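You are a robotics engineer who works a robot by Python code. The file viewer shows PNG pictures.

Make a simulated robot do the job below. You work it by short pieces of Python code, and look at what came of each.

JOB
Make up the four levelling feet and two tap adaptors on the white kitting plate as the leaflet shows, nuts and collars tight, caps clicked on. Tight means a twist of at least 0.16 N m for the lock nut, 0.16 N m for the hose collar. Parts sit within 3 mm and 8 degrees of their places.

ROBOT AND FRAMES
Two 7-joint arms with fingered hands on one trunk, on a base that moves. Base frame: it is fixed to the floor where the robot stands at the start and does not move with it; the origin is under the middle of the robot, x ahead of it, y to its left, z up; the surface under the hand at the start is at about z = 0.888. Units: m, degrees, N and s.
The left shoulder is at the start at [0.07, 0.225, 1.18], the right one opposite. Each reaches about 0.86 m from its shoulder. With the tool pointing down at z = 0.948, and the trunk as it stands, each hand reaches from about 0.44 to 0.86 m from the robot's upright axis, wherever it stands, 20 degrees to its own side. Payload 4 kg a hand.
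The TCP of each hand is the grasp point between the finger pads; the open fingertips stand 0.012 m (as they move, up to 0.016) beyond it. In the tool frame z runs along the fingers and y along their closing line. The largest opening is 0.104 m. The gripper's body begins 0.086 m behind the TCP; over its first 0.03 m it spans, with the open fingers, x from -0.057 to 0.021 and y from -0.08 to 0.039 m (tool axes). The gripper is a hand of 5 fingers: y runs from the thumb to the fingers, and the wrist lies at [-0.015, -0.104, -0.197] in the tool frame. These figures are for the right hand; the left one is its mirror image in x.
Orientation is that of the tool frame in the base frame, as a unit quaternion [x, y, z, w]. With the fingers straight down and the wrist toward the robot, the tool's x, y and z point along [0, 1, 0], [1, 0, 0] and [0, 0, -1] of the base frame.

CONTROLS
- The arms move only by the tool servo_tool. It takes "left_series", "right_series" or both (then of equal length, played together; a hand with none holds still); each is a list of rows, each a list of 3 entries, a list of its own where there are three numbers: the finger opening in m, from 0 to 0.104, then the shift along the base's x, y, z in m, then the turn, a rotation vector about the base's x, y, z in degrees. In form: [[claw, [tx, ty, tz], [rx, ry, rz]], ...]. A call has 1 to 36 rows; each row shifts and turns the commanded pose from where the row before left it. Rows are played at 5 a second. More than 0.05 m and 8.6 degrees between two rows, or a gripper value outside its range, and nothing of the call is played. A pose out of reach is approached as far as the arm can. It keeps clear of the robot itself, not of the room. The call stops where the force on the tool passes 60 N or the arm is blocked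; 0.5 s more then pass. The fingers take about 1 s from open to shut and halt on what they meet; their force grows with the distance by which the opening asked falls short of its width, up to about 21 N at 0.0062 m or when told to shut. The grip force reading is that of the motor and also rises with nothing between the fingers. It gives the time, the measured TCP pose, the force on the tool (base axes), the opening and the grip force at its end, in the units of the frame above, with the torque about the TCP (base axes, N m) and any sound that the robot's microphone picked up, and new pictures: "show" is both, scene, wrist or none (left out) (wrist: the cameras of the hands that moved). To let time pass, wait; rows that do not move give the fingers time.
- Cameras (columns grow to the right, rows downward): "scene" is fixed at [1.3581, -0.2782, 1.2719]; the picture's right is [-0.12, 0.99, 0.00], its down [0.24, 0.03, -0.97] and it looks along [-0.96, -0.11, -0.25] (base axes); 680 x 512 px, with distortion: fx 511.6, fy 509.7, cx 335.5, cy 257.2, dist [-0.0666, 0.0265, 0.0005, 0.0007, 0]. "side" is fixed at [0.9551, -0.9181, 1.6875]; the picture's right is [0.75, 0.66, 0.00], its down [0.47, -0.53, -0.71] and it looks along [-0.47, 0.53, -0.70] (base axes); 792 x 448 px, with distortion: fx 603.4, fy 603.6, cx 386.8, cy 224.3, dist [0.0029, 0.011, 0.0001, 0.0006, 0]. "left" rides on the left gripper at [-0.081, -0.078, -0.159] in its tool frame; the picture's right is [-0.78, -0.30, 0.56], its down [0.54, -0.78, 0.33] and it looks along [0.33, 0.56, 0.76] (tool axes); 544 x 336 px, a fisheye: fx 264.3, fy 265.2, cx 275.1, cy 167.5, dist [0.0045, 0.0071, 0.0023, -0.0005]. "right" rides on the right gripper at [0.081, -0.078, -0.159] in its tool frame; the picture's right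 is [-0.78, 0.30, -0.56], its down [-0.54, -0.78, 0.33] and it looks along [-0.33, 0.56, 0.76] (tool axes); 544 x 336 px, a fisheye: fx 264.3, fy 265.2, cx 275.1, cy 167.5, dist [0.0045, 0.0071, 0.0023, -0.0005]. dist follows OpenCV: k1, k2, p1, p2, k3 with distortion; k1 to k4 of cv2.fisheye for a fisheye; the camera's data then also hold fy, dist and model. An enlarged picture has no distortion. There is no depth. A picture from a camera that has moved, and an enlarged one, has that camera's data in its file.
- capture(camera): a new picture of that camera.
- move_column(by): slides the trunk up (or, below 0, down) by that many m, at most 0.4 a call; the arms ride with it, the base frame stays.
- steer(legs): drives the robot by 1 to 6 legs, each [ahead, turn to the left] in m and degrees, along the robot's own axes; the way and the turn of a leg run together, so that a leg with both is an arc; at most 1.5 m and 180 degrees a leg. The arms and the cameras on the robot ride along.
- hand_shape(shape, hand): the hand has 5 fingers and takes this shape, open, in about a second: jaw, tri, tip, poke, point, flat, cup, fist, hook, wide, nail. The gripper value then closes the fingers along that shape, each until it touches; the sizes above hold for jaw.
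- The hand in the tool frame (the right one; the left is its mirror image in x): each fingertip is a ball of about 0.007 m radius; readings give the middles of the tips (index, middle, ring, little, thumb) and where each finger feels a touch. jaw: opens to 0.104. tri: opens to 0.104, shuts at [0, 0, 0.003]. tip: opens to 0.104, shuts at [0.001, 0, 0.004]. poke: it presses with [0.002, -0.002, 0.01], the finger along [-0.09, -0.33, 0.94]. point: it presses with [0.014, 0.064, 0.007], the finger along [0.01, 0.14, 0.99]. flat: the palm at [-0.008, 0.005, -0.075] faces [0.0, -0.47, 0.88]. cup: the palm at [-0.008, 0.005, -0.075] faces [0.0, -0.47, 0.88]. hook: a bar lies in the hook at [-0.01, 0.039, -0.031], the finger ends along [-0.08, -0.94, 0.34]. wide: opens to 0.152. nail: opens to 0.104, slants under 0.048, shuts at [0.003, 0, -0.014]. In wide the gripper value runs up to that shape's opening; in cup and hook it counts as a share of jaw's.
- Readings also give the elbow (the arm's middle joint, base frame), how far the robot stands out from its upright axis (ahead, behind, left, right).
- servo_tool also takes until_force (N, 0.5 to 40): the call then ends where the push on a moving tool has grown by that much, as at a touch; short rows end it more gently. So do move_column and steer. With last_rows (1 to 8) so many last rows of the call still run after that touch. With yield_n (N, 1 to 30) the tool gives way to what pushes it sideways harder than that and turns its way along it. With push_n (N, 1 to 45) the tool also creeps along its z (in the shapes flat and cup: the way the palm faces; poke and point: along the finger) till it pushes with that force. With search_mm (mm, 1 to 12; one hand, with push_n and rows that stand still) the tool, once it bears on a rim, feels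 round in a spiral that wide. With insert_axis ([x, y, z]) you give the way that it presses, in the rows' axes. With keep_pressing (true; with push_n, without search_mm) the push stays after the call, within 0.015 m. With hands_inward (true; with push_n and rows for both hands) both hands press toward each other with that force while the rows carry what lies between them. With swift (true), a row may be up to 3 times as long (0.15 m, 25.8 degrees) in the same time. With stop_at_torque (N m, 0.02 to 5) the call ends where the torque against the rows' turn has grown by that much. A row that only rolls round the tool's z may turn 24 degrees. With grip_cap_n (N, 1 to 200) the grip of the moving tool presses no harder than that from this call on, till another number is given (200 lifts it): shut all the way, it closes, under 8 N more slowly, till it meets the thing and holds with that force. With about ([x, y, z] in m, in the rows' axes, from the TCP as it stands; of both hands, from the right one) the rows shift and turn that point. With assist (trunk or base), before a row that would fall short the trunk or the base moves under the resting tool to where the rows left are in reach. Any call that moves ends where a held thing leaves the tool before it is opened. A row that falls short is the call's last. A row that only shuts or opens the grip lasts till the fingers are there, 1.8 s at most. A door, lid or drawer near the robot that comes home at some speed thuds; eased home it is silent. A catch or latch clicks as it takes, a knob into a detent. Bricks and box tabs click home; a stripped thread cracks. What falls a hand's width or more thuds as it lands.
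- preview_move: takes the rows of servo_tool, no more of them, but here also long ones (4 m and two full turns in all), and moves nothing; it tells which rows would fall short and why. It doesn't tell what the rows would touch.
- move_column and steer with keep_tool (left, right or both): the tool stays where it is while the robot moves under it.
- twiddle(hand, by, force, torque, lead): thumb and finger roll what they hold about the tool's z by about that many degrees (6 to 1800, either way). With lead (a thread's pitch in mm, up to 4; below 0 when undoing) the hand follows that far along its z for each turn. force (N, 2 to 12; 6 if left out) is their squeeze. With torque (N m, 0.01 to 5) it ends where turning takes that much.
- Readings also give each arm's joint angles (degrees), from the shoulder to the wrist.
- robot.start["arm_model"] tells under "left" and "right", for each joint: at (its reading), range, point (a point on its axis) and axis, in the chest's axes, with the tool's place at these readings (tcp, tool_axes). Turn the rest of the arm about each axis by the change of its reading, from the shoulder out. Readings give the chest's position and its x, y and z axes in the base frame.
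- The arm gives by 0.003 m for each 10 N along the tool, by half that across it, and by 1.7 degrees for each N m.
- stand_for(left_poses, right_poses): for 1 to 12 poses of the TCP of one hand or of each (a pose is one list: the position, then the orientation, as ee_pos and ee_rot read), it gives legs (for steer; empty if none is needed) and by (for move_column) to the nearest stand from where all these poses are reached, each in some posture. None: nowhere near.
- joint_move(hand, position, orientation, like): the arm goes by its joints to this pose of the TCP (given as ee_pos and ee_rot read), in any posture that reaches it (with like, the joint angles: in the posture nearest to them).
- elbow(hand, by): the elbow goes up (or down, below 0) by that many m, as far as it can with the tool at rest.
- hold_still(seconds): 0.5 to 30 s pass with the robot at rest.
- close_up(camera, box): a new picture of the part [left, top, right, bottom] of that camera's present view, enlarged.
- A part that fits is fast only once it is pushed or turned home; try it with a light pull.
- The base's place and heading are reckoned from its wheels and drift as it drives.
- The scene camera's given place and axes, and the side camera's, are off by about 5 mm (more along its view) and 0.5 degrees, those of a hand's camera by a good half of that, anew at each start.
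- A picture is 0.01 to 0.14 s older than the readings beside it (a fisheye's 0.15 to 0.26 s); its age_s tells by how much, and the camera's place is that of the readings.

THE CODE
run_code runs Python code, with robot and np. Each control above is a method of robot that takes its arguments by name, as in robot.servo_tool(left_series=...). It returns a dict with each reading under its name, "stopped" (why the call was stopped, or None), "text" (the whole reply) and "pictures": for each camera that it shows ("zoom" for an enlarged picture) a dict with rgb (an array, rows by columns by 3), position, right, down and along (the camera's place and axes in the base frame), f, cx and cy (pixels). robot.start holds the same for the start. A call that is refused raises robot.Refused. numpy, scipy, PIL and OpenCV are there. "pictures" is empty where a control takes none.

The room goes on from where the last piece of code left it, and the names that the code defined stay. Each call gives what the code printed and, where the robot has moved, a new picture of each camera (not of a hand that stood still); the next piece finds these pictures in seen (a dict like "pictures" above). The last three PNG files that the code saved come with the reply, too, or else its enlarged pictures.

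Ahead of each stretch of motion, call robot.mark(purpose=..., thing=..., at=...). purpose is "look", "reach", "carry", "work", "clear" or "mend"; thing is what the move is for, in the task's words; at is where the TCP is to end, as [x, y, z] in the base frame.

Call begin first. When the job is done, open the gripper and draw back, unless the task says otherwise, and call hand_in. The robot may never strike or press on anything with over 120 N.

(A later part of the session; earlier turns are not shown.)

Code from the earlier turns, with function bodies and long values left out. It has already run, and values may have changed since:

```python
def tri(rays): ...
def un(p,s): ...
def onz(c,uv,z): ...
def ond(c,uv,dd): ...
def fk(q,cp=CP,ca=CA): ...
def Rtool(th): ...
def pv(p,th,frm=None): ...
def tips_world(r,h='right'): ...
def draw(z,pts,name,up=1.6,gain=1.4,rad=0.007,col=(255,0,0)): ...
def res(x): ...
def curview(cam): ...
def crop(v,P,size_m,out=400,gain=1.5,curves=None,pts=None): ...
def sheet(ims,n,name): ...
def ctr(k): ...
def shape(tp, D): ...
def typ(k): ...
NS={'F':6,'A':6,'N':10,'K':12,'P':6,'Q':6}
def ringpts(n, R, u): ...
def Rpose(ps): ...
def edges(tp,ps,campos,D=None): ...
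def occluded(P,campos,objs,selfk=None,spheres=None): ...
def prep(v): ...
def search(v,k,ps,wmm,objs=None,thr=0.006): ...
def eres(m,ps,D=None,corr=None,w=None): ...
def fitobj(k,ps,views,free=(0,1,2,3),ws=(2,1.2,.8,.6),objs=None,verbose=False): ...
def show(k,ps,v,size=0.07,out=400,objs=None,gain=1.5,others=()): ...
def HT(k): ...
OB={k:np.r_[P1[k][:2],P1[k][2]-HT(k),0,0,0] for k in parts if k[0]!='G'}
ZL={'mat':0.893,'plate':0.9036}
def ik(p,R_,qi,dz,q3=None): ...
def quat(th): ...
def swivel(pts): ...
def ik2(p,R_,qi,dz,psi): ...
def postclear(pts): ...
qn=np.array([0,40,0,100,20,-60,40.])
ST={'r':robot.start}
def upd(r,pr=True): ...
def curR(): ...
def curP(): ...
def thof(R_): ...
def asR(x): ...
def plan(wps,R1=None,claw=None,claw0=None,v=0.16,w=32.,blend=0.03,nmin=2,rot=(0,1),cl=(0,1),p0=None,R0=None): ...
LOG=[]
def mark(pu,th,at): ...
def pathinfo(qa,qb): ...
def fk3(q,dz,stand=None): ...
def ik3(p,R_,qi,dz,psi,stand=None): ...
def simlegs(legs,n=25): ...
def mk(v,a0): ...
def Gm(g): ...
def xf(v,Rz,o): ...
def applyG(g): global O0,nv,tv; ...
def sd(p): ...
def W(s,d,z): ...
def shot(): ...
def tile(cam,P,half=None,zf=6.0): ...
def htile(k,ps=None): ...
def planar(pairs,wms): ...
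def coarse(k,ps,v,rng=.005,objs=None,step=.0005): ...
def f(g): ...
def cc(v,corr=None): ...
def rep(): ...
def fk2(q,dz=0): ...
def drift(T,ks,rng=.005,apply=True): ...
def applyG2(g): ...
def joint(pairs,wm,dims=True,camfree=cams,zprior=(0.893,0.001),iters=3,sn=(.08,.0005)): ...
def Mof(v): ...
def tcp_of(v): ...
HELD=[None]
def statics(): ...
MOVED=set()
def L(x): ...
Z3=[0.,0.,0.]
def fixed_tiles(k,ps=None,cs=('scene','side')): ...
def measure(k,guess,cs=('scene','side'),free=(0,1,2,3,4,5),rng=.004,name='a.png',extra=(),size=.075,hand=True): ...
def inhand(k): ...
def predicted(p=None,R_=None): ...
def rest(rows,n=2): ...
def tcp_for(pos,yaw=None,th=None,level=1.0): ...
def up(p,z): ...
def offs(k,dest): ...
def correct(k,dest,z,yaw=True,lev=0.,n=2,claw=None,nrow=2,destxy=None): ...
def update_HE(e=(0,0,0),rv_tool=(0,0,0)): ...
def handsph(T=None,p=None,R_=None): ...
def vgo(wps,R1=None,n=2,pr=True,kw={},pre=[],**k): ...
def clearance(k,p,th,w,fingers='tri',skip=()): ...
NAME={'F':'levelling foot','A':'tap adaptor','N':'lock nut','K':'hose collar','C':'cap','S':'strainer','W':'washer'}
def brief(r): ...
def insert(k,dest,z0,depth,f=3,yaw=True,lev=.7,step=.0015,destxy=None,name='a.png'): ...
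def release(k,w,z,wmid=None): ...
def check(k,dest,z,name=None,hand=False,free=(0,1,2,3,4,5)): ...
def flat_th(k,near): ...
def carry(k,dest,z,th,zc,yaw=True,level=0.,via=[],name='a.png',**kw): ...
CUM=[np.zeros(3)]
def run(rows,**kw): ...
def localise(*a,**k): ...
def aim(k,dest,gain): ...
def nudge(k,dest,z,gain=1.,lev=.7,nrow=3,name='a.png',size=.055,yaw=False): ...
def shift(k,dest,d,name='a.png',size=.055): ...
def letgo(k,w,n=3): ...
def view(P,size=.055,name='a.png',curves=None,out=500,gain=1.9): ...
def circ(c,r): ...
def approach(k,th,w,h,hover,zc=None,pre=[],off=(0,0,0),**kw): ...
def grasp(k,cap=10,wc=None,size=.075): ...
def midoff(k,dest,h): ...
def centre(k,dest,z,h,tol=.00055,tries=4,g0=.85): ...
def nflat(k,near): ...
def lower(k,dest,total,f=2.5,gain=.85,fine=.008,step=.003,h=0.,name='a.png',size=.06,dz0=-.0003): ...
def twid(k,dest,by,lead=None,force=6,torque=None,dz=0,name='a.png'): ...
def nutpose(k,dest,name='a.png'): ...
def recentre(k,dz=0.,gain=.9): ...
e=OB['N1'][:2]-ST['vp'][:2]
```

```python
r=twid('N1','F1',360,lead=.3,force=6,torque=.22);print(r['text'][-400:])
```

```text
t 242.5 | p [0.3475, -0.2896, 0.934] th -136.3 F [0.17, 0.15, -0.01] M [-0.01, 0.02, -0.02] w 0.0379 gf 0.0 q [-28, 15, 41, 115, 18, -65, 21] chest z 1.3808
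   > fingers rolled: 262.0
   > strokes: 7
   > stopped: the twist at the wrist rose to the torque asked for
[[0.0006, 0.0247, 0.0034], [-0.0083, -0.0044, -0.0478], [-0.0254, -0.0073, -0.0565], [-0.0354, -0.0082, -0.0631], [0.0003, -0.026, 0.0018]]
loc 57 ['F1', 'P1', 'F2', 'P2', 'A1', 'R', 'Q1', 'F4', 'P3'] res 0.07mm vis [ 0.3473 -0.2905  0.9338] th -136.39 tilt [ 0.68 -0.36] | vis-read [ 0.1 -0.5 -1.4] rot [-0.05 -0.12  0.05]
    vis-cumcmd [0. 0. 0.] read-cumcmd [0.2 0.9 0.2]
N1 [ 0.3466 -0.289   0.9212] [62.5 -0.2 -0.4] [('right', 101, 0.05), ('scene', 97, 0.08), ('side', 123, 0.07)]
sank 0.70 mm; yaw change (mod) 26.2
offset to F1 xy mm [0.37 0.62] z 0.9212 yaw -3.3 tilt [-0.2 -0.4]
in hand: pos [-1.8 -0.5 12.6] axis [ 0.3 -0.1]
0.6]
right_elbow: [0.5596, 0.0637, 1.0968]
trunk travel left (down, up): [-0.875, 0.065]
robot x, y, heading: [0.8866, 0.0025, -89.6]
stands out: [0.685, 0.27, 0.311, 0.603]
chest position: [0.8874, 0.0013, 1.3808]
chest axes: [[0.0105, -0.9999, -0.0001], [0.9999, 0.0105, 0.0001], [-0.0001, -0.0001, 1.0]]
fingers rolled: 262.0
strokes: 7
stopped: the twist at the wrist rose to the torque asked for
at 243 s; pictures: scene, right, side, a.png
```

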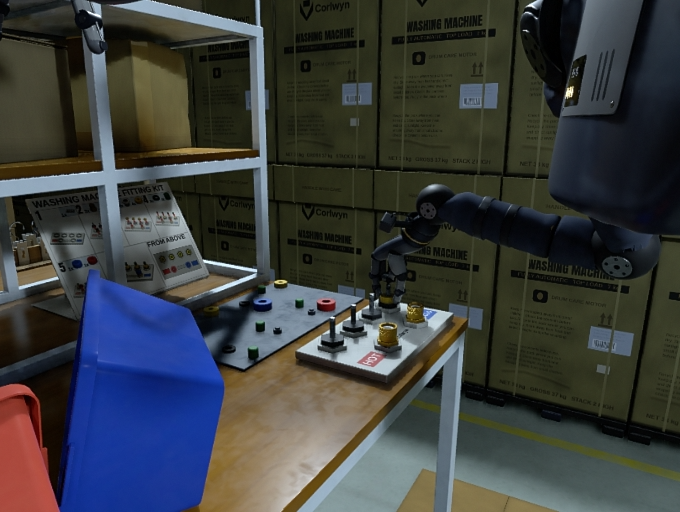

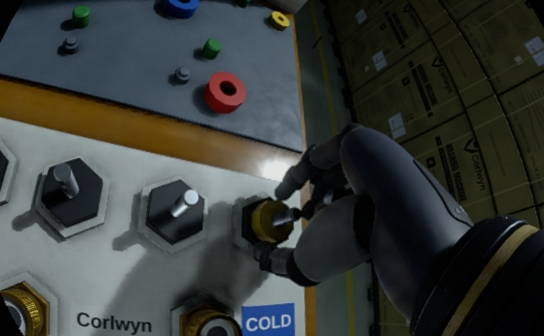

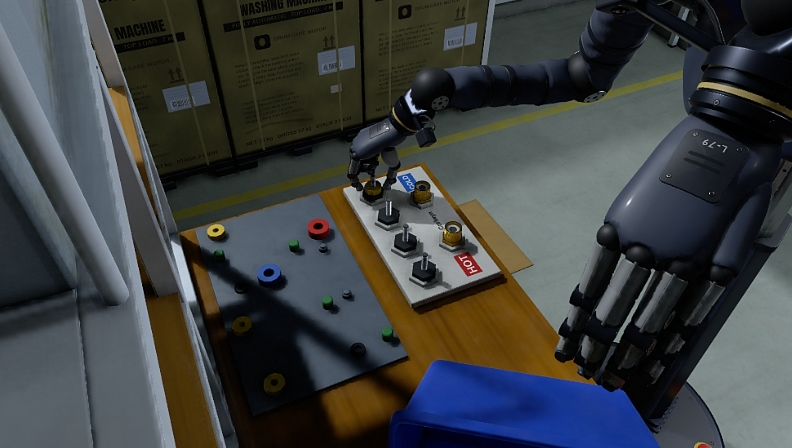

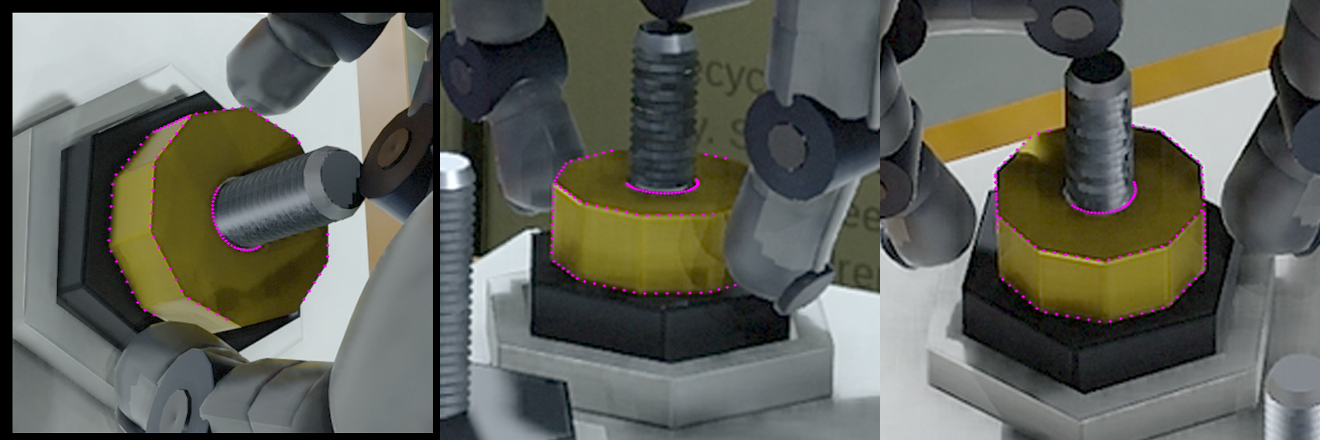

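```python
mark('work','lock nut',up(OB['N1'],.9345))
e=OB['N1'][:2]-ST['vp'][:2]
run([[.037,L(np.r_[e*.45,.0003]),Z3]]*2+[[.037,Z3,Z3],[0.,Z3,Z3],[0.,Z3,Z3],[0.,Z3,Z3]],grip_cap_n=200)
print(ST['r']['right_fingertips'])
localise();y0=OB['N1'][3];nutpose('N1','F1',None)
r=run([[0.,Z3,[0,0,-1.5]]]*14+[[0.,Z3,Z3]]*2,stop_at_torque=.23);print(ST['r']['right_fingertips'])
localise();nutpose('N1','F1');print('M again',robot.hold_still(seconds=.5)['right_moment'])
```

```text
t 244.8 | p [0.3469, -0.2893, 0.9335] th -136.3 F [-0.37, -0.13, 0.1] M [0.01, -0.03, -0.04] w 0.0275 gf 21.2 q [-28, 15, 41, 115, 18, -65, 20] chest z 1.3808
   > right_touch: [[0.0023, 0.0167, 0.0042], -, -, -, [0.0008, -0.0157, 0.0022]]
[[0.0044, 0.0191, 0.0051], [-0.0083, -0.0043, -0.0563], [-0.0243, -0.0076, -0.0618], [-0.0355, -0.0069, -0.0677], [-0.0002, -0.0197, 0.0021]]
loc 58 ['F1', 'P1', 'F2', 'A1', 'P2', 'Q1', 'R', 'F4', 'P3'] res 0.06mm vis [ 0.3469 -0.2889  0.934 ] th -136.35 tilt [ 0.65 -0.36] | vis-read [-2.5 -1.1 -2.2] rot [-0.08 -0.09  0.01]
    vis-cumcmd [ 0.2  0.2 -0.5] read-cumcmd [ 0.2 -0.2 -0.9]
N1 [ 0.3469 -0.2896  0.9213] [66.   0.3 -0.2] [('right', 91, 0.05), ('scene', 95, 0.08), ('side', 103, 0.07)]
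sank -0.10 mm; yaw change (mod) 3.5
offset to F1 xy mm [0.63 0.04] z 0.9213 yaw 0.2 tilt [ 0.3 -0.2]
in hand: pos [ 0.3  0.5 12.6] axis [0.8 0.1]
t 247.3 | p [0.3485, -0.2899, 0.9356] th -145.7 F [-1.2, -1.9, -0.6] M [-0.03, 0.0, 0.13] w 0.0244 gf 20.4 q [-25, 12, 40, 116, 9, -69, 29] chest z 1.381
   > right_touch: [[0.0013, 0.0151, 0.0032], -, -, -, [0.0051, -0.0133, 0.0017]]
   > stopped in row 8 (right hand): the torque grew by the amount asked; the commanded pose is now the measured one
[[0.0021, 0.0188, 0.0045], [-0.0079, -0.0019, -0.059], [-0.0248, -0.0045, -0.0671], [-0.0372, -0.0043, -0.0706], [0.0075, -0.0179, 0.0014]]
loc 59 ['F1', 'P1', 'F2', 'P2', 'R', 'Q1', 'F4', 'P3'] res 0.06mm vis [ 0.3481 -0.2906  0.9347] th -145.80 tilt [ 0.5  -0.66] | vis-read [-1.5 -1.  -0.9] rot [ 0.05 -0.03  0.  ]
    vis-cumcmd [0. 0. 0.] read-cumcmd [0.4 0.7 0.9]
N1 [ 0.3469 -0.2891  0.9224] [93.1  0.2 -1.1] [('right', 71, 0.13), ('scene', 77, 0.19), ('side', 88, 0.12)]
sank -1.04 mm; yaw change (mod) 27.1
offset to F1 xy mm [0.66 0.51] z 0.9224 yaw 27.3 tilt [ 0.2 -1.1]
in hand: pos [-2.1  0.1 12.3] axis [0.4 1. ]
M again [-0.07, 0.07, 0.14]
at 248 s; pictures: scene, right, side, a.png
```

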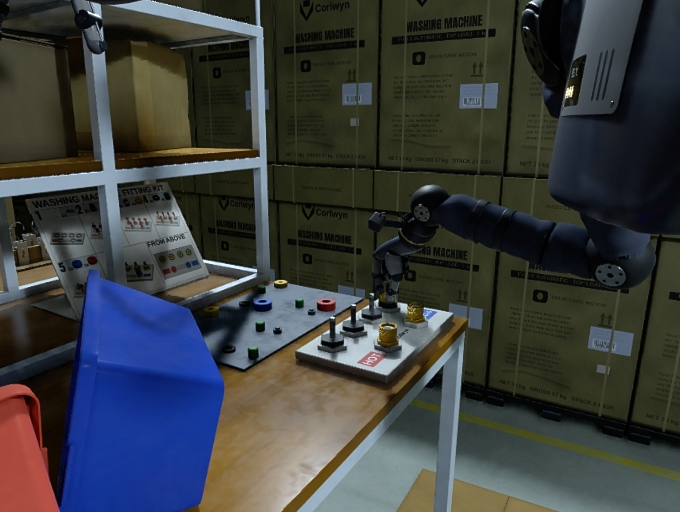

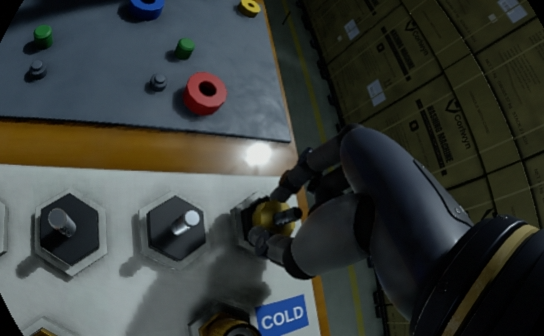

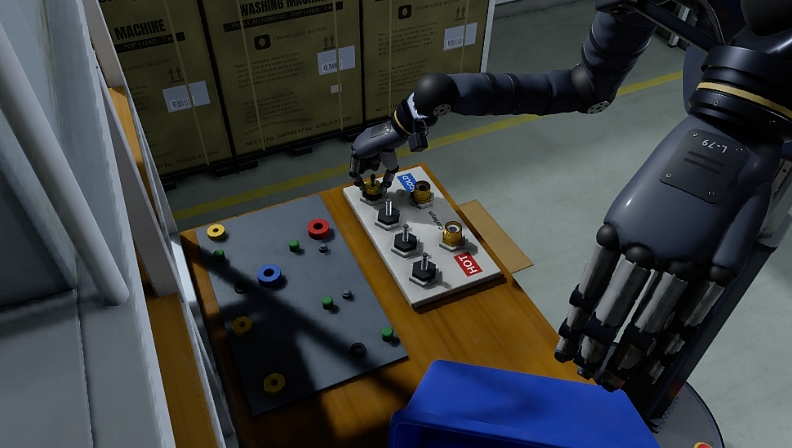

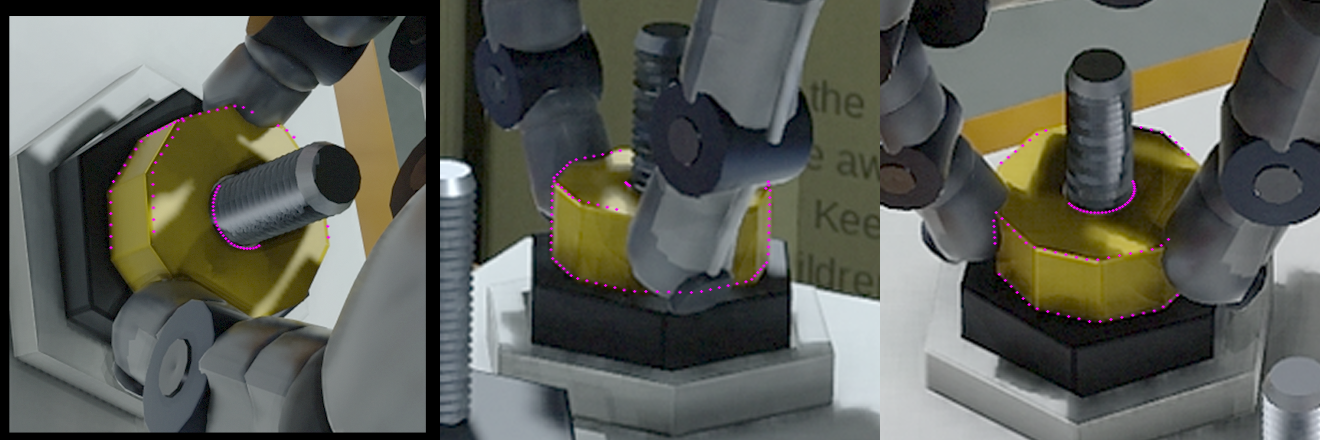

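```python
def pair(k,dest,name='a.png',pr=True):
    """fit foot and nut separately, report relative angle and gap"""
    objs=dict(OB);g=OB[dest].copy();vs=[v for v in [htile(dest,g)]+fixed_tiles(dest,g) if v is not None]
    best=None
    for dy in(-3,0,3):
        p=g.copy();p[3]=OB['P1'][3]+np.radians(dy)+np.round((g[3]-OB['P1'][3])/(np.pi/3))*np.pi/3;p[2]=OB[k][2]-(.0162 if typ(k)=='N' else OB[k][2]-ZL['plate']);p,sc=fitobj(dest,p,vs,free=(0,1,2,3,4,5),ws=(1,.7,.45,.4),objs=objs)
        if best is None or sc>best[1]: best=(p,sc)
    OB[dest]=best[0];objs[dest]=best[0];best=None;st=2*np.pi/NS[typ(k)]
    for y in np.linspace(-st/2,st/2,5,endpoint=False):
        p=OB[k].copy();p[3]+=y;p,sc=fitobj(k,p,vs,free=(0,1,2,3,4,5),ws=(1,.7,.45,.4),objs=objs)
        if best is None or sc>best[1]: best=(p,sc)
    OB[k]=best[0];a,b=OB[k],OB[dest]
    rel=np.degrees(a[3]-b[3])%np.degrees(st)
    if pr: print(dest,b[:3],'yaw in pocket %.1f'%((np.degrees(b[3]-OB['P1'][3])+30)%60-30),'|',k,a[:3],'rel yaw %.1f'%rel,'height over base %.2f'%((a[2]-b[2])*1e3))
    if name: sheet([show(k,a,v,.075,480,objs,1.9,others=[(dest,b)]) for v in vs],len(vs),name)
    return rel
localise();pair('N1','F1')
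```

```text
loc 60 ['F1', 'P1', 'F2', 'P2', 'R', 'Q1', 'F4', 'P3'] res 0.06mm vis [ 0.3479 -0.2905  0.9345] th -145.91 tilt [ 0.44 -0.75] | vis-read [-2.2 -0.6 -1.2] rot [0.01 0.   0.01]
    vis-cumcmd [-0.2  0.  -0.2] read-cumcmd [0.4 0.7 0.9]
F1 [ 0.3471 -0.289   0.9058] yaw in pocket -3.8 | N1 [ 0.3467 -0.2889  0.9221] rel yaw 22.0 height over base 16.32
at 248 s; pictures: a.png
```

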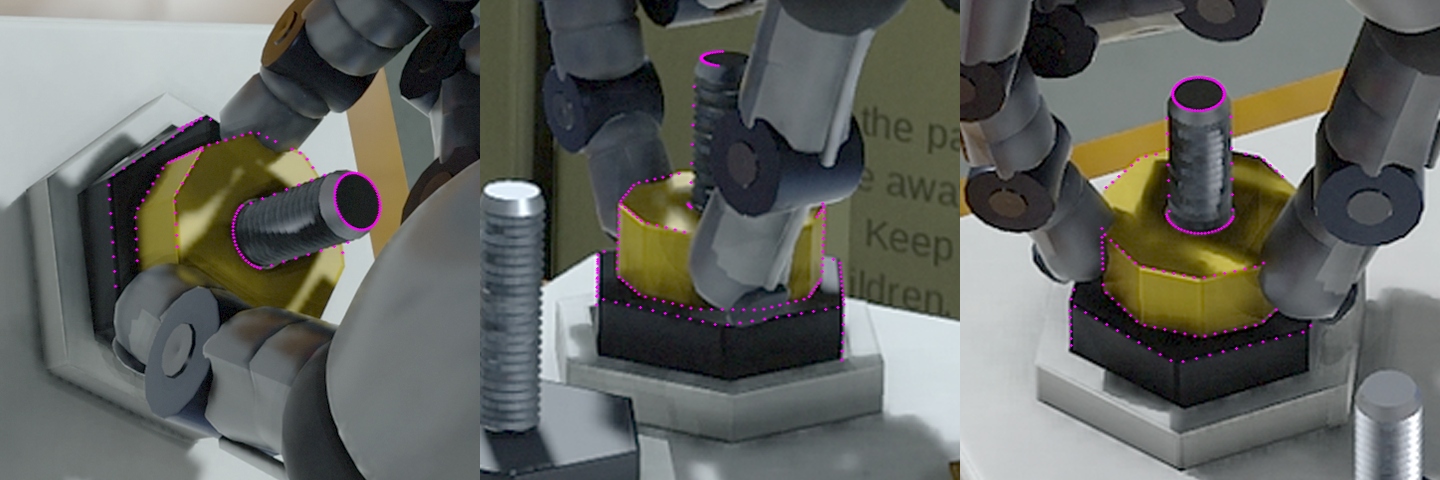

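```python
r=run([[0.,[0,0,-.0001],[0,0,-1.2]]]*8+[[0.,Z3,Z3]]*2,stop_at_torque=.15);print(ST['r']['right_fingertips'])
localise();pair('N1','F1')
```

```text
t 249.9 | p [0.35, -0.2915, 0.937] th -155.3 F [1.81, -3.41, 1.2] M [-0.01, 0.04, 0.14] w 0.0241 gf 21.0 q [-23, 12, 38, 116, 1, -73, 40] chest z 1.3806
   > right_touch: [[-0.0009, 0.0147, 0.0037], -, -, -, [0.0004, -0.0129, 0.0024]]
[[0.0009, 0.0175, 0.0043], [-0.0079, -0.0019, -0.059], [-0.0248, -0.0045, -0.0671], [-0.0372, -0.0043, -0.0706], [0.0015, -0.0179, 0.0025]]
loc 61 ['F1', 'P1', 'F2', 'P2', 'R', 'F4', 'P3', 'C1'] res 0.07mm vis [ 0.3485 -0.2922  0.9353] th -155.03 tilt [ 0.36 -0.87] | vis-read [-2.8  0.9 -0.5] rot [ 0.08 -0.07  0.3 ]
    vis-cumcmd [ 0.4 -1.6  1.4] read-cumcmd [ 1.9 -0.9  3.1]
F1 [ 0.346  -0.2883  0.9066] yaw in pocket -4.3 | N1 [ 0.3455 -0.2879  0.9219] rel yaw 22.5 height over base 15.29
at 250 s; pictures: scene, right, side, a.png
```

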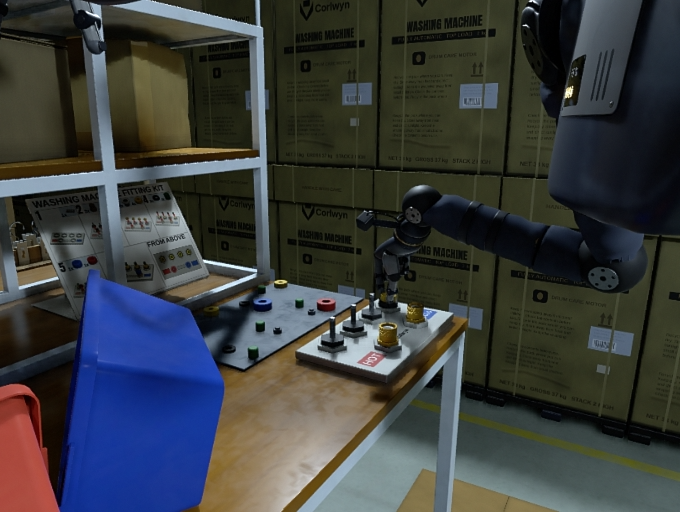

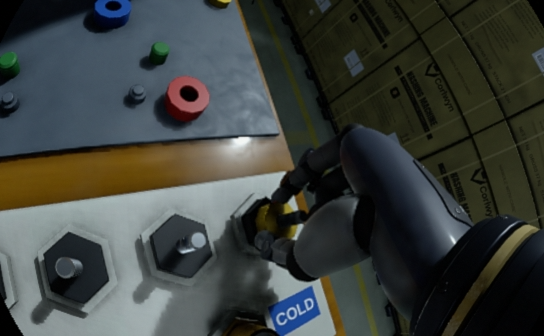

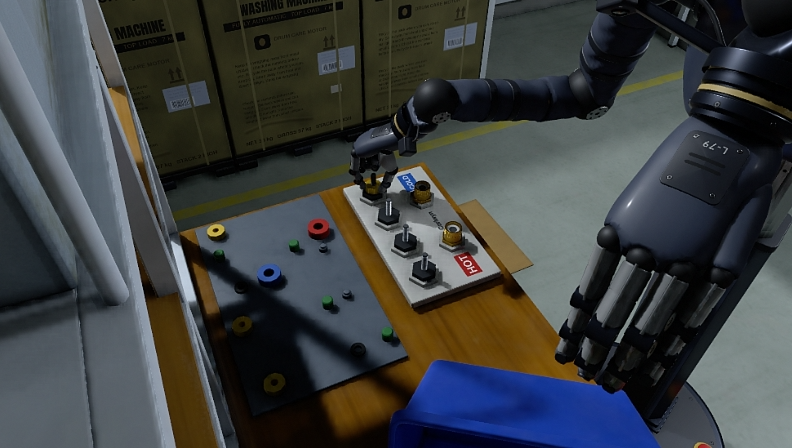

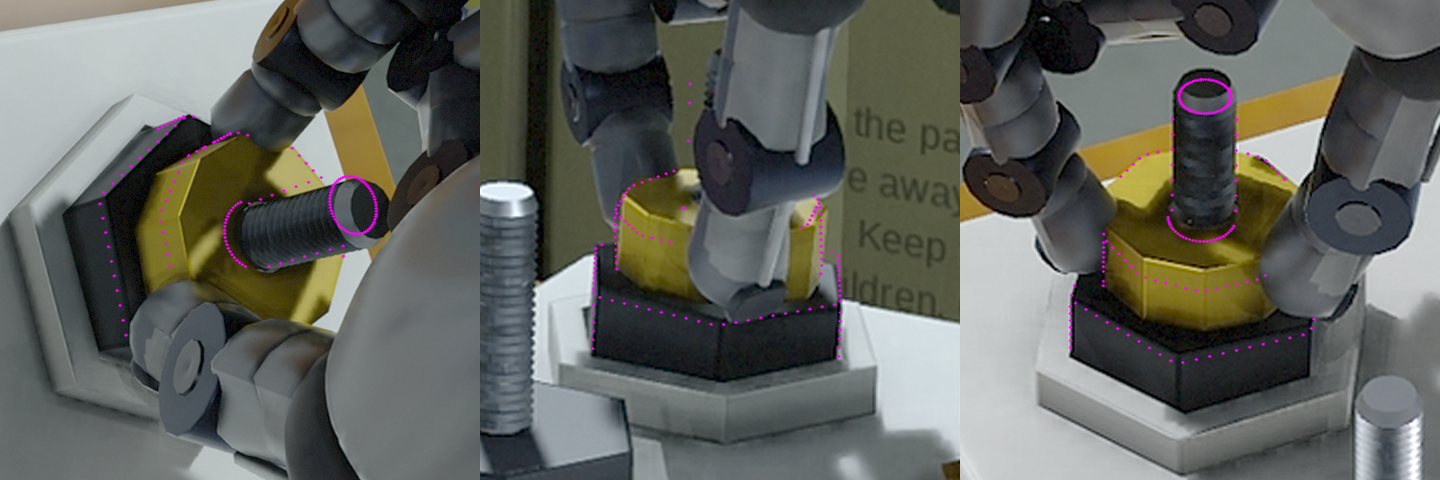

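```python
def pair(k,dest,name='a.png',pr=True,zs=(0,)):
    objs={kk:OB[kk] for kk in OB if kk not in(k,dest)};g=OB[dest].copy();g[:2]=OB[POCK[dest]][:2];g[2]=ZL['plate'];g[4:]=0
    vs=[v for v in [htile(dest,g)]+fixed_tiles(dest,g) if v is not None];hh=.0162 if typ(k)=='N' else OB[k][2]-OB[dest][2]
    best=None;y0=OB['P1'][3]+np.round((g[3]-OB['P1'][3])/(np.pi/3))*np.pi/3
    for dz in zs:
      for dy in(-3,0,3):
        p=g.copy();p[3]=y0+np.radians(dy);p[2]+=dz;pk=p.copy();pk[2]+=hh
        p,sc=fitobj(dest,p,vs,free=(0,1,2,3,4,5),ws=(1.3,.9,.6,.45),objs={k:pk})
        if best is None or sc>best[1]: best=(p,sc)
    b=OB[dest]=best[0];best=None;st=2*np.pi/NS[typ(k)]
    for y in np.linspace(-st/2,st/2,5,endpoint=False):
        p=b.copy();p[:3]+=Rpose(b)@[0,0,hh];p[3]=OB[k][3]+y;p,sc=fitobj(k,p,vs,free=(0,1,2,3),ws=(1,.7,.45,.4),objs={dest:b})
        if best is None or sc>best[1]: best=(p,sc)
    a=OB[k]=best[0];rel=np.degrees(a[3]-b[3])%np.degrees(st)
    if pr: print(dest,b[:3],'tilt',np.degrees(b[4:]).round(1),'yaw in pocket %.1f'%((np.degrees(b[3]-OB['P1'][3])+30)%60-30),'|',k,a[:3],'rel yaw %.1f'%rel,'height over base %.2f'%((a[2]-b[2])*1e3))
    if name: sheet([show(k,a,v,.075,480,{dest:b,k:a},1.9,others=[(dest,b)]) for v in vs],len(vs),name)
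    return rel
POCK={'F1':'P1','F2':'P2','F4':'P3','F3':'P4','A1':'Q1','A2':'Q2'}
pair('N1','F1',zs=(.001,.002,.003,.004))
```

```text
F1 [ 0.3469 -0.2892  0.9065] tilt [-3.6 -2. ] yaw in pocket -3.9 | N1 [ 0.3462 -0.2881  0.9227] rel yaw 23.1 height over base 16.18
at 250 s; pictures: a.png
```

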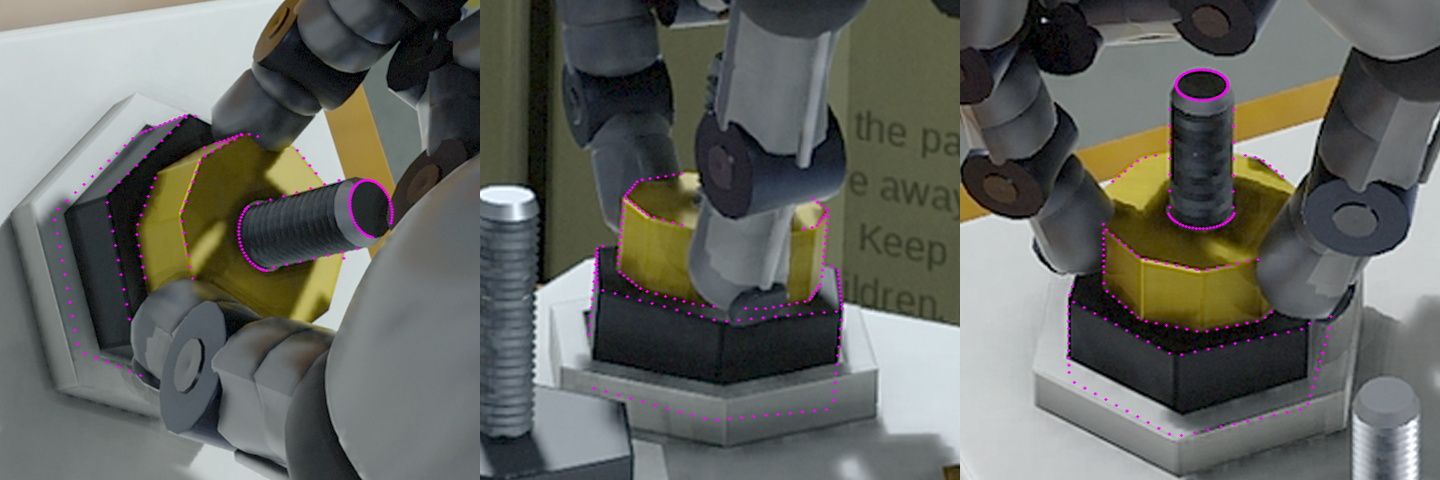

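```python
def open_and_centre(k,dest,z,th,w):
    mark('work',NAME[typ(k)],up(OB[POCK[dest]],z))
    pre=[[w,Z3,Z3]]*2
    vgo([up(OB[POCK[dest]],z)],th,pre=pre,v=.05,w=40);localise()
open_and_centre('N1','F1',.9352,-104,.041)
pair('N1','F1');inhand('N1')
```

```text
t 254.5 | p [0.3437, -0.285, 0.9342] th -104.6 F [-0.28, 0.29, 0.42] M [0.03, 0.0, 0.0] w 0.042 gf 0.1 q [-45, 34, 38, 108, 51, -46, -5] chest z 1.3807
loc 62 ['F1', 'P1', 'F2', 'P2', 'A1', 'Q1', 'R', 'F4', 'P3'] res 0.07mm vis [ 0.3448 -0.2859  0.9342] th -104.69 tilt [-0.21  0.12] | vis-read [-1.4 -0.7 -1.7] rot [-0.08 -0.06  0.01]
    vis-cumcmd [-1.2  1.5  0.3] read-cumcmd [-2.3  2.4  0.4]
F1 [ 0.3465 -0.2888  0.9049] tilt [-0.  -0.1] yaw in pocket -2.9 | N1 [ 0.3465 -0.2888  0.9211] rel yaw 22.9 height over base 16.24
in hand: pos [ 2.4  2.4 13. ] axis [-0.3 -0.1]
at 255 s; pictures: scene, right, side, a.png
```

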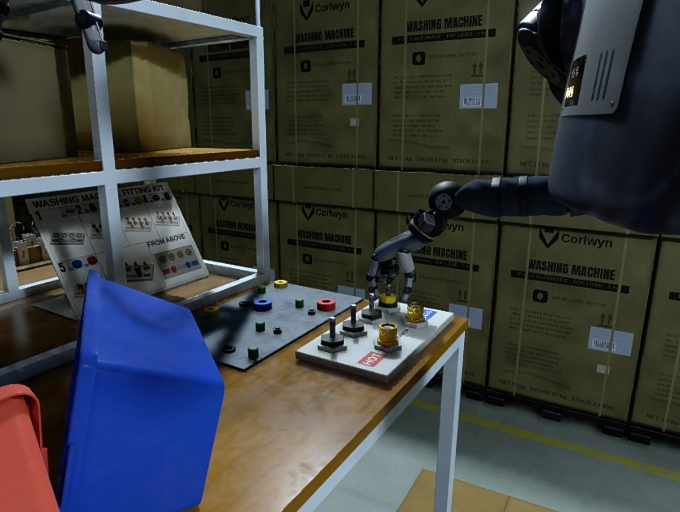

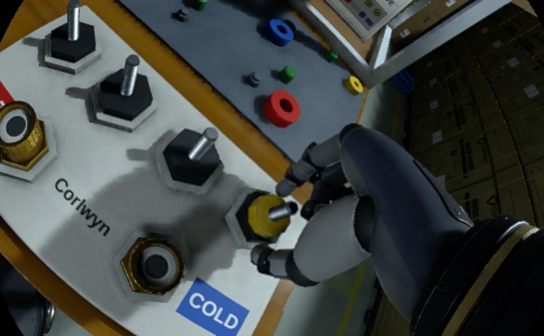

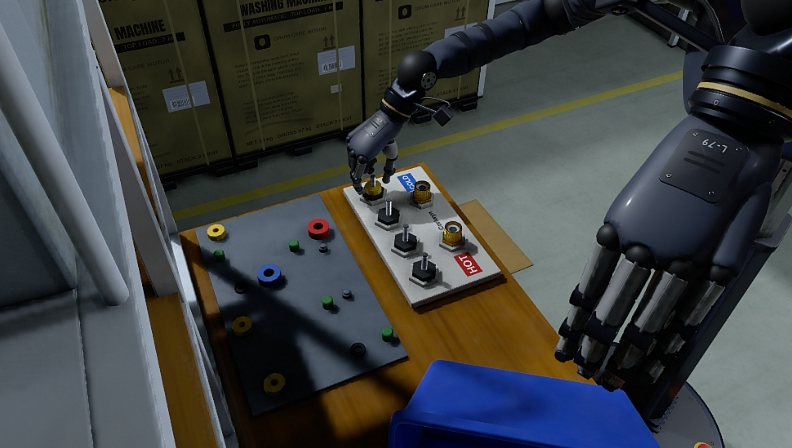

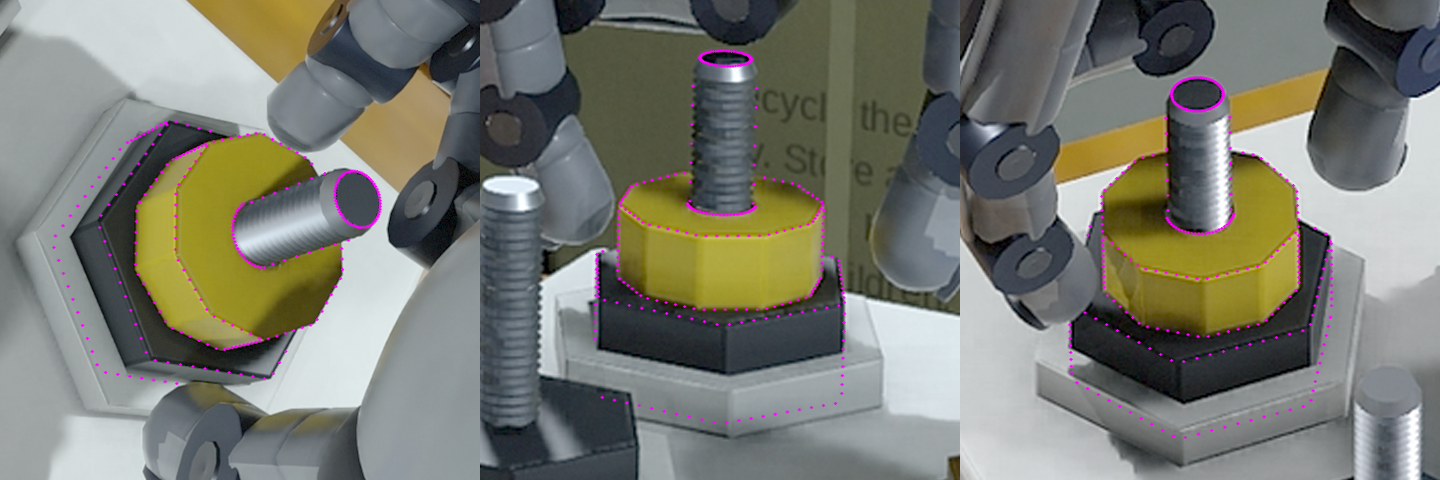

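```python
def hand_to(xy,z,w,gain=.9):
    d=(np.r_[xy,z]-ST['vp'])*gain;run(rest([[w,L(d/2),Z3]]*2,2),pr=False);localise()
hand_to(OB['N1'][:2],.9352,.038);inhand('N1')
def twid(k,dest,by,lead=None,force=6,torque=None,name='a.png',fin=True):
    mark('work',NAME[typ(k)],ST['vp']-[0,0,(lead or 0)*by/360e3]);kw=dict(hand='right',by=by,force=force)
    if lead: kw['lead']=lead
    if torque: kw['torque']=torque
    r=upd(robot.twiddle(**kw));LOG.append(r);ST['vp'],ST['vR']=curP(),curR();CUM[0]=CUM[0]*np.nan;ST['claw']=r['right_grip_width']+.003
    localise()
    if fin: pair(k,dest,name)
    else: nutpose(k,dest,name)
    return r
r=twid('N1','F1',120,lead=.1,force=6,torque=.25)
```

```text
loc 63 ['F1', 'P1', 'F2', 'P2', 'A1', 'Q1', 'R', 'F4', 'P3'] res 0.06mm vis [ 0.3474 -0.2883  0.935 ] th -104.76 tilt [-0.19  0.1 ] | vis-read [-0.6 -0.2 -0.9] rot [-0.04 -0.01  0.08]
    vis-cumcmd [-0.2  1.8  0.3] read-cumcmd [-0.4  2.1 -0.1]
in hand: pos [-0.6  0.7 13.9] axis [-0.3 -0. ]
t 282.5 | p [0.3471, -0.2896, 0.9319] th -139.0 F [-0.31, 0.11, 0.71] M [-0.01, -0.01, 0.0] w 0.0359 gf 0.1 q [-30, 17, 38, 115, 14, -64, 28] chest z 1.3807
   > right_touch: [-, [-0.0053, 0.0019, -0.0258], -, -, -]
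   > fingers rolled: 111.0
   > strokes: 4
   > stopped: the twist at the wrist rose to the torque asked for
loc 64 ['F1', 'P1', 'F2', 'P2', 'R', 'Q1', 'F4', 'P3'] res 0.06mm vis [ 0.3467 -0.2912  0.9323] th -139.30 tilt [-0.46 -0.78] | vis-read [-1.8  0.2 -1.4] rot [ 0.01 -0.11 -0.03]
    vis-cumcmd [0. 0. 0.] read-cumcmd [ 0.4  1.6 -0.4]
F1 [ 0.3468 -0.289   0.9048] tilt [-0.  -0.5] yaw in pocket -2.9 | N1 [ 0.3467 -0.289   0.9212] rel yaw 21.3 height over base 16.35
at 283 s; pictures: scene, right, side, a.png
```

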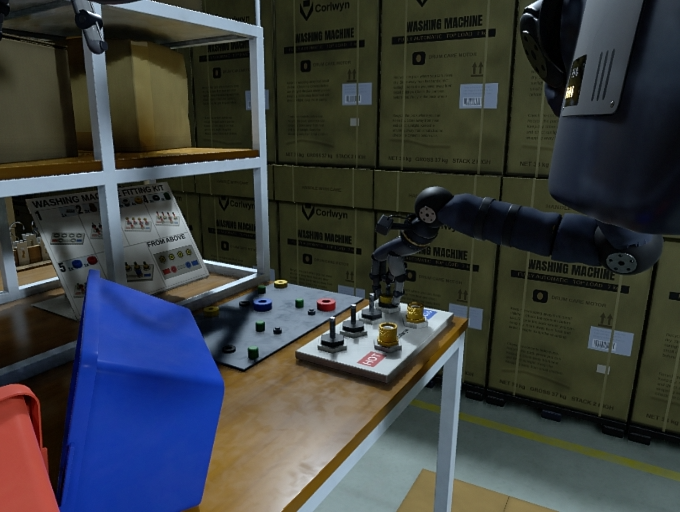

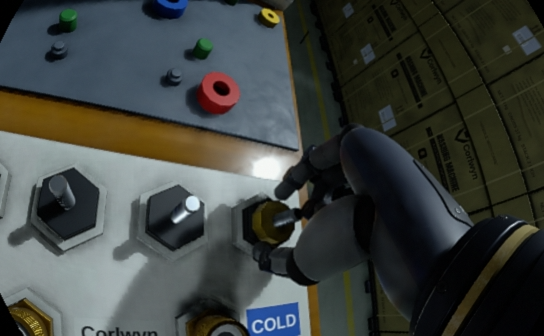

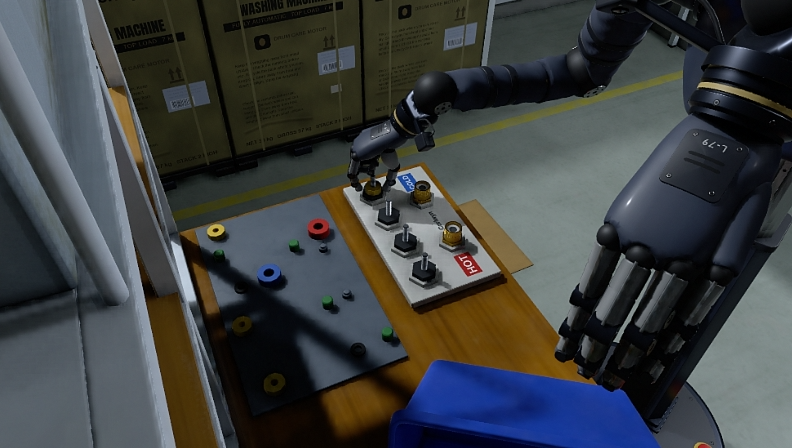

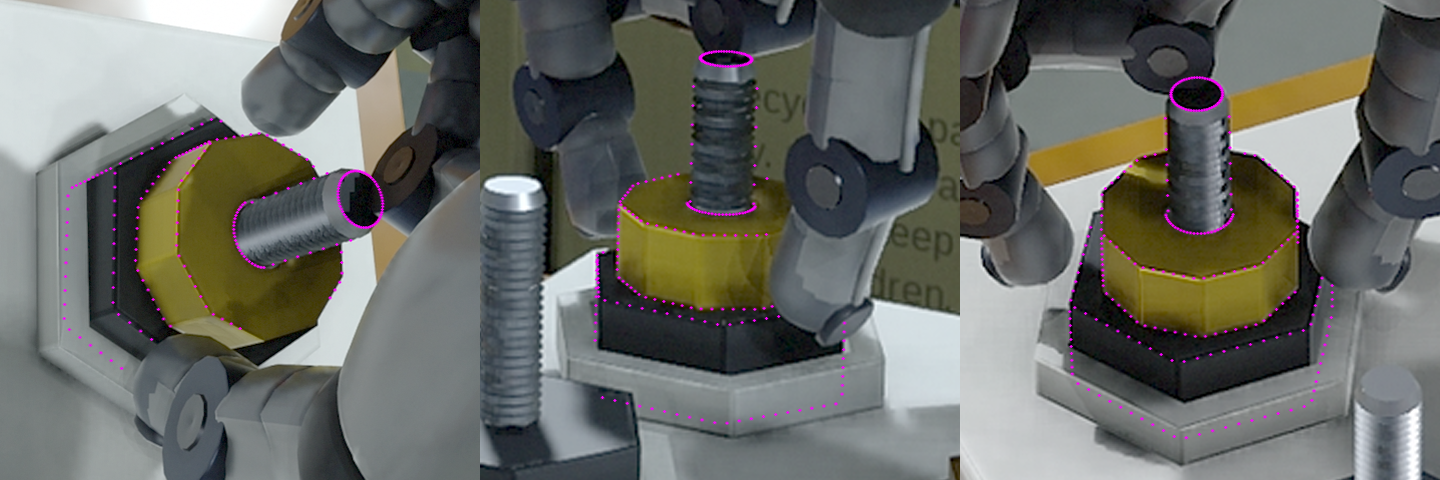

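```python
def clear_up(k,w,z):
    mark('clear',NAME[typ(k)],up(ST['vp'],z));p0=ST['vp'].copy();R0=ST['vR'].copy()
    run([[w,[0,0,.001],Z3]]+plan([up(p0,z)],p0=p0+[0,0,.001],R0=R0,v=.14,claw0=w),pr=False);HELD[0]=None;ST['vp'],ST['vR']=up(p0,z),R0;MOVED.discard(k)
clear_up('N1',.044,.984)
th=nflat('N2',-120);print(th)
rows=plan([up(OB['N2'],.97),OB['N2'][:3]+[0,0,.012]],th,p0=ST['vp'],R0=ST['vR']);print(robot.preview_move(right_series=rows)['text'])
DZ=ST['r']['chest position'][2]-1.1815
for k,th_ in[('N2',th),('C2',-114),('C2',-130),('W1',-114)]: print(k,ik3(OB[k][:3]+[0,0,.012],Rtool(th_),qn,DZ,35), [(float(a),b) for a,b in clearance(k,OB[k][:3]+[0,0,.013],th_,.046,'tip')])
```

```text
-125.2903127770831
every row is in reach
right fingertips at the last pose, as now bent (base frame): [[0.178, -0.569, 0.901], [0.19, -0.537, 0.953], [0.178, -0.526, 0.961], [0.17, -0.518, 0.968], [0.212, -0.521, 0.902]]
N2 (array([ 36.585 ,  42.5756,   2.6146,  26.466 ,  36.2835, -38.4969,  -6.5635]), np.float64(3.6809837656181774e-11)) [(18.6, 'post'), (20.0, 'rail'), (49.9, 'C2')]
C2 (array([ 36.0315,  39.9125,   0.4335,  31.4932,  40.9164, -41.0909, -14.8329]), np.float64(6.098219382090076e-14)) [(12.1, 'rail'), (37.3, 'post'), (40.7, 'N2')]
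C2 (array([ 33.6991,  38.0539,   0.0091,  37.6656,  22.1198, -43.5159,  15.3195]), np.float64(3.44662783263227e-13)) [(12.7, 'rail'), (41.6, 'N2'), (46.2, 'post')]
W1 (array([ 26.991 ,  34.8809,   0.3351,  51.9189,  27.8316, -47.8462,   4.597 ]), np.float64(1.4375000179616166e-12)) [(-8.7, 'B'), (28.2, 'rail'), (55.5, 'N3')]
at 284 s; pictures: scene, right, side
```

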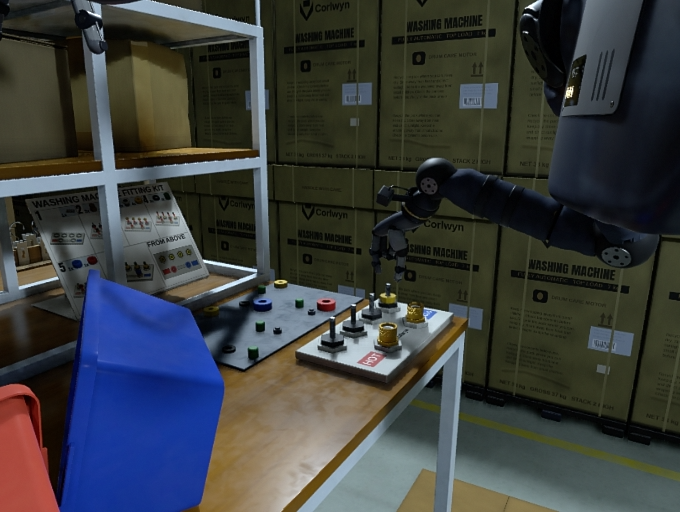

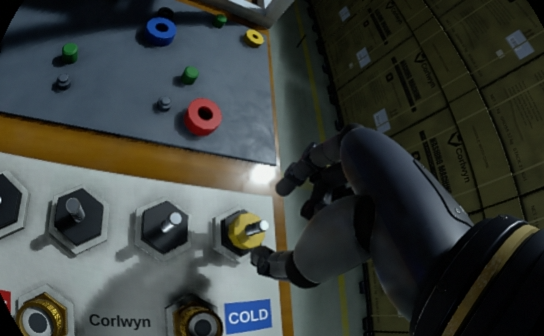

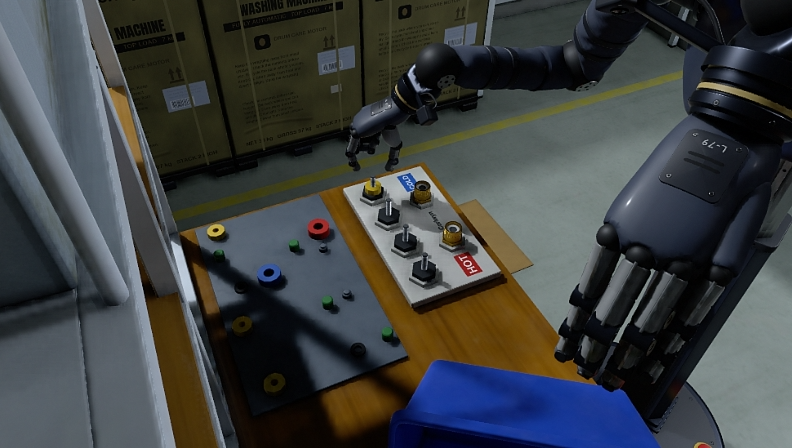

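```python
def approach(k,th,w,h,hover,zc=None,pre=[],off=(0,0,0),z2=None,**kw):
    tgt=OB[k][:3]+[0,0,h]-Rtool(th)@np.array(off);mark('reach',NAME[typ(k)],tgt)
    p0=ST['vp']+sum([np.array(x[1]) for x in pre],np.zeros(3));zc=max(p0[2],tgt[2]+hover) if zc is None else zc
    z2=tgt[2]+hover+.025 if z2 is None else z2;wps=[up(p0,zc)] if zc>p0[2]+.002 else []
    d0,d1=sd(p0)[1],sd(tgt)[1];dm=-.165
    if d0>dm>d1: wps.append(up(p0+(tgt-p0)*(d0-dm)/(d0-d1),zc))
    wps+=[up(tgt,z2),tgt+[0,0,hover]]
    vgo(wps,th,claw=w,rot=(.1,.85),cl=(.1,.8),pre=pre,**kw);localise();ST['he']=ST['vp']-tgt-[0,0,hover];print('hover err',(ST['he']*1e3).round(1));ST['tgt']=tgt;ST['th']=th
approach('N2',th,.044,.0132,.016,v=.16)
view(OB['N2'][:3]+[0,0,.045],.15)
```

```text
t 287.3 | p [0.1945, -0.5467, 0.9216] th -125.1 F [-0.45, 0.02, 0.15] M [-0.03, 0.01, -0.01] w 0.0434 gf 0.1 q [33, 42, 11, 34, 30, -44, -6] chest z 1.3807
loc 65 ['N2', 'C2', 'B', 'W1', 'N3'] res 0.06mm vis [ 0.1937 -0.5461  0.9215] th -125.24 tilt [-0.22 -0.12] | vis-read [-1.1 -0.1 -0.2] rot [-0.19  0.12  0.05]
    vis-cumcmd [-0.7  0.3 -0.8] read-cumcmd [ 0.1 -0.3 -0.7]
hover err [-0.7  0.3 -0.8]
at 287 s; pictures: scene, right, side, a.png
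```

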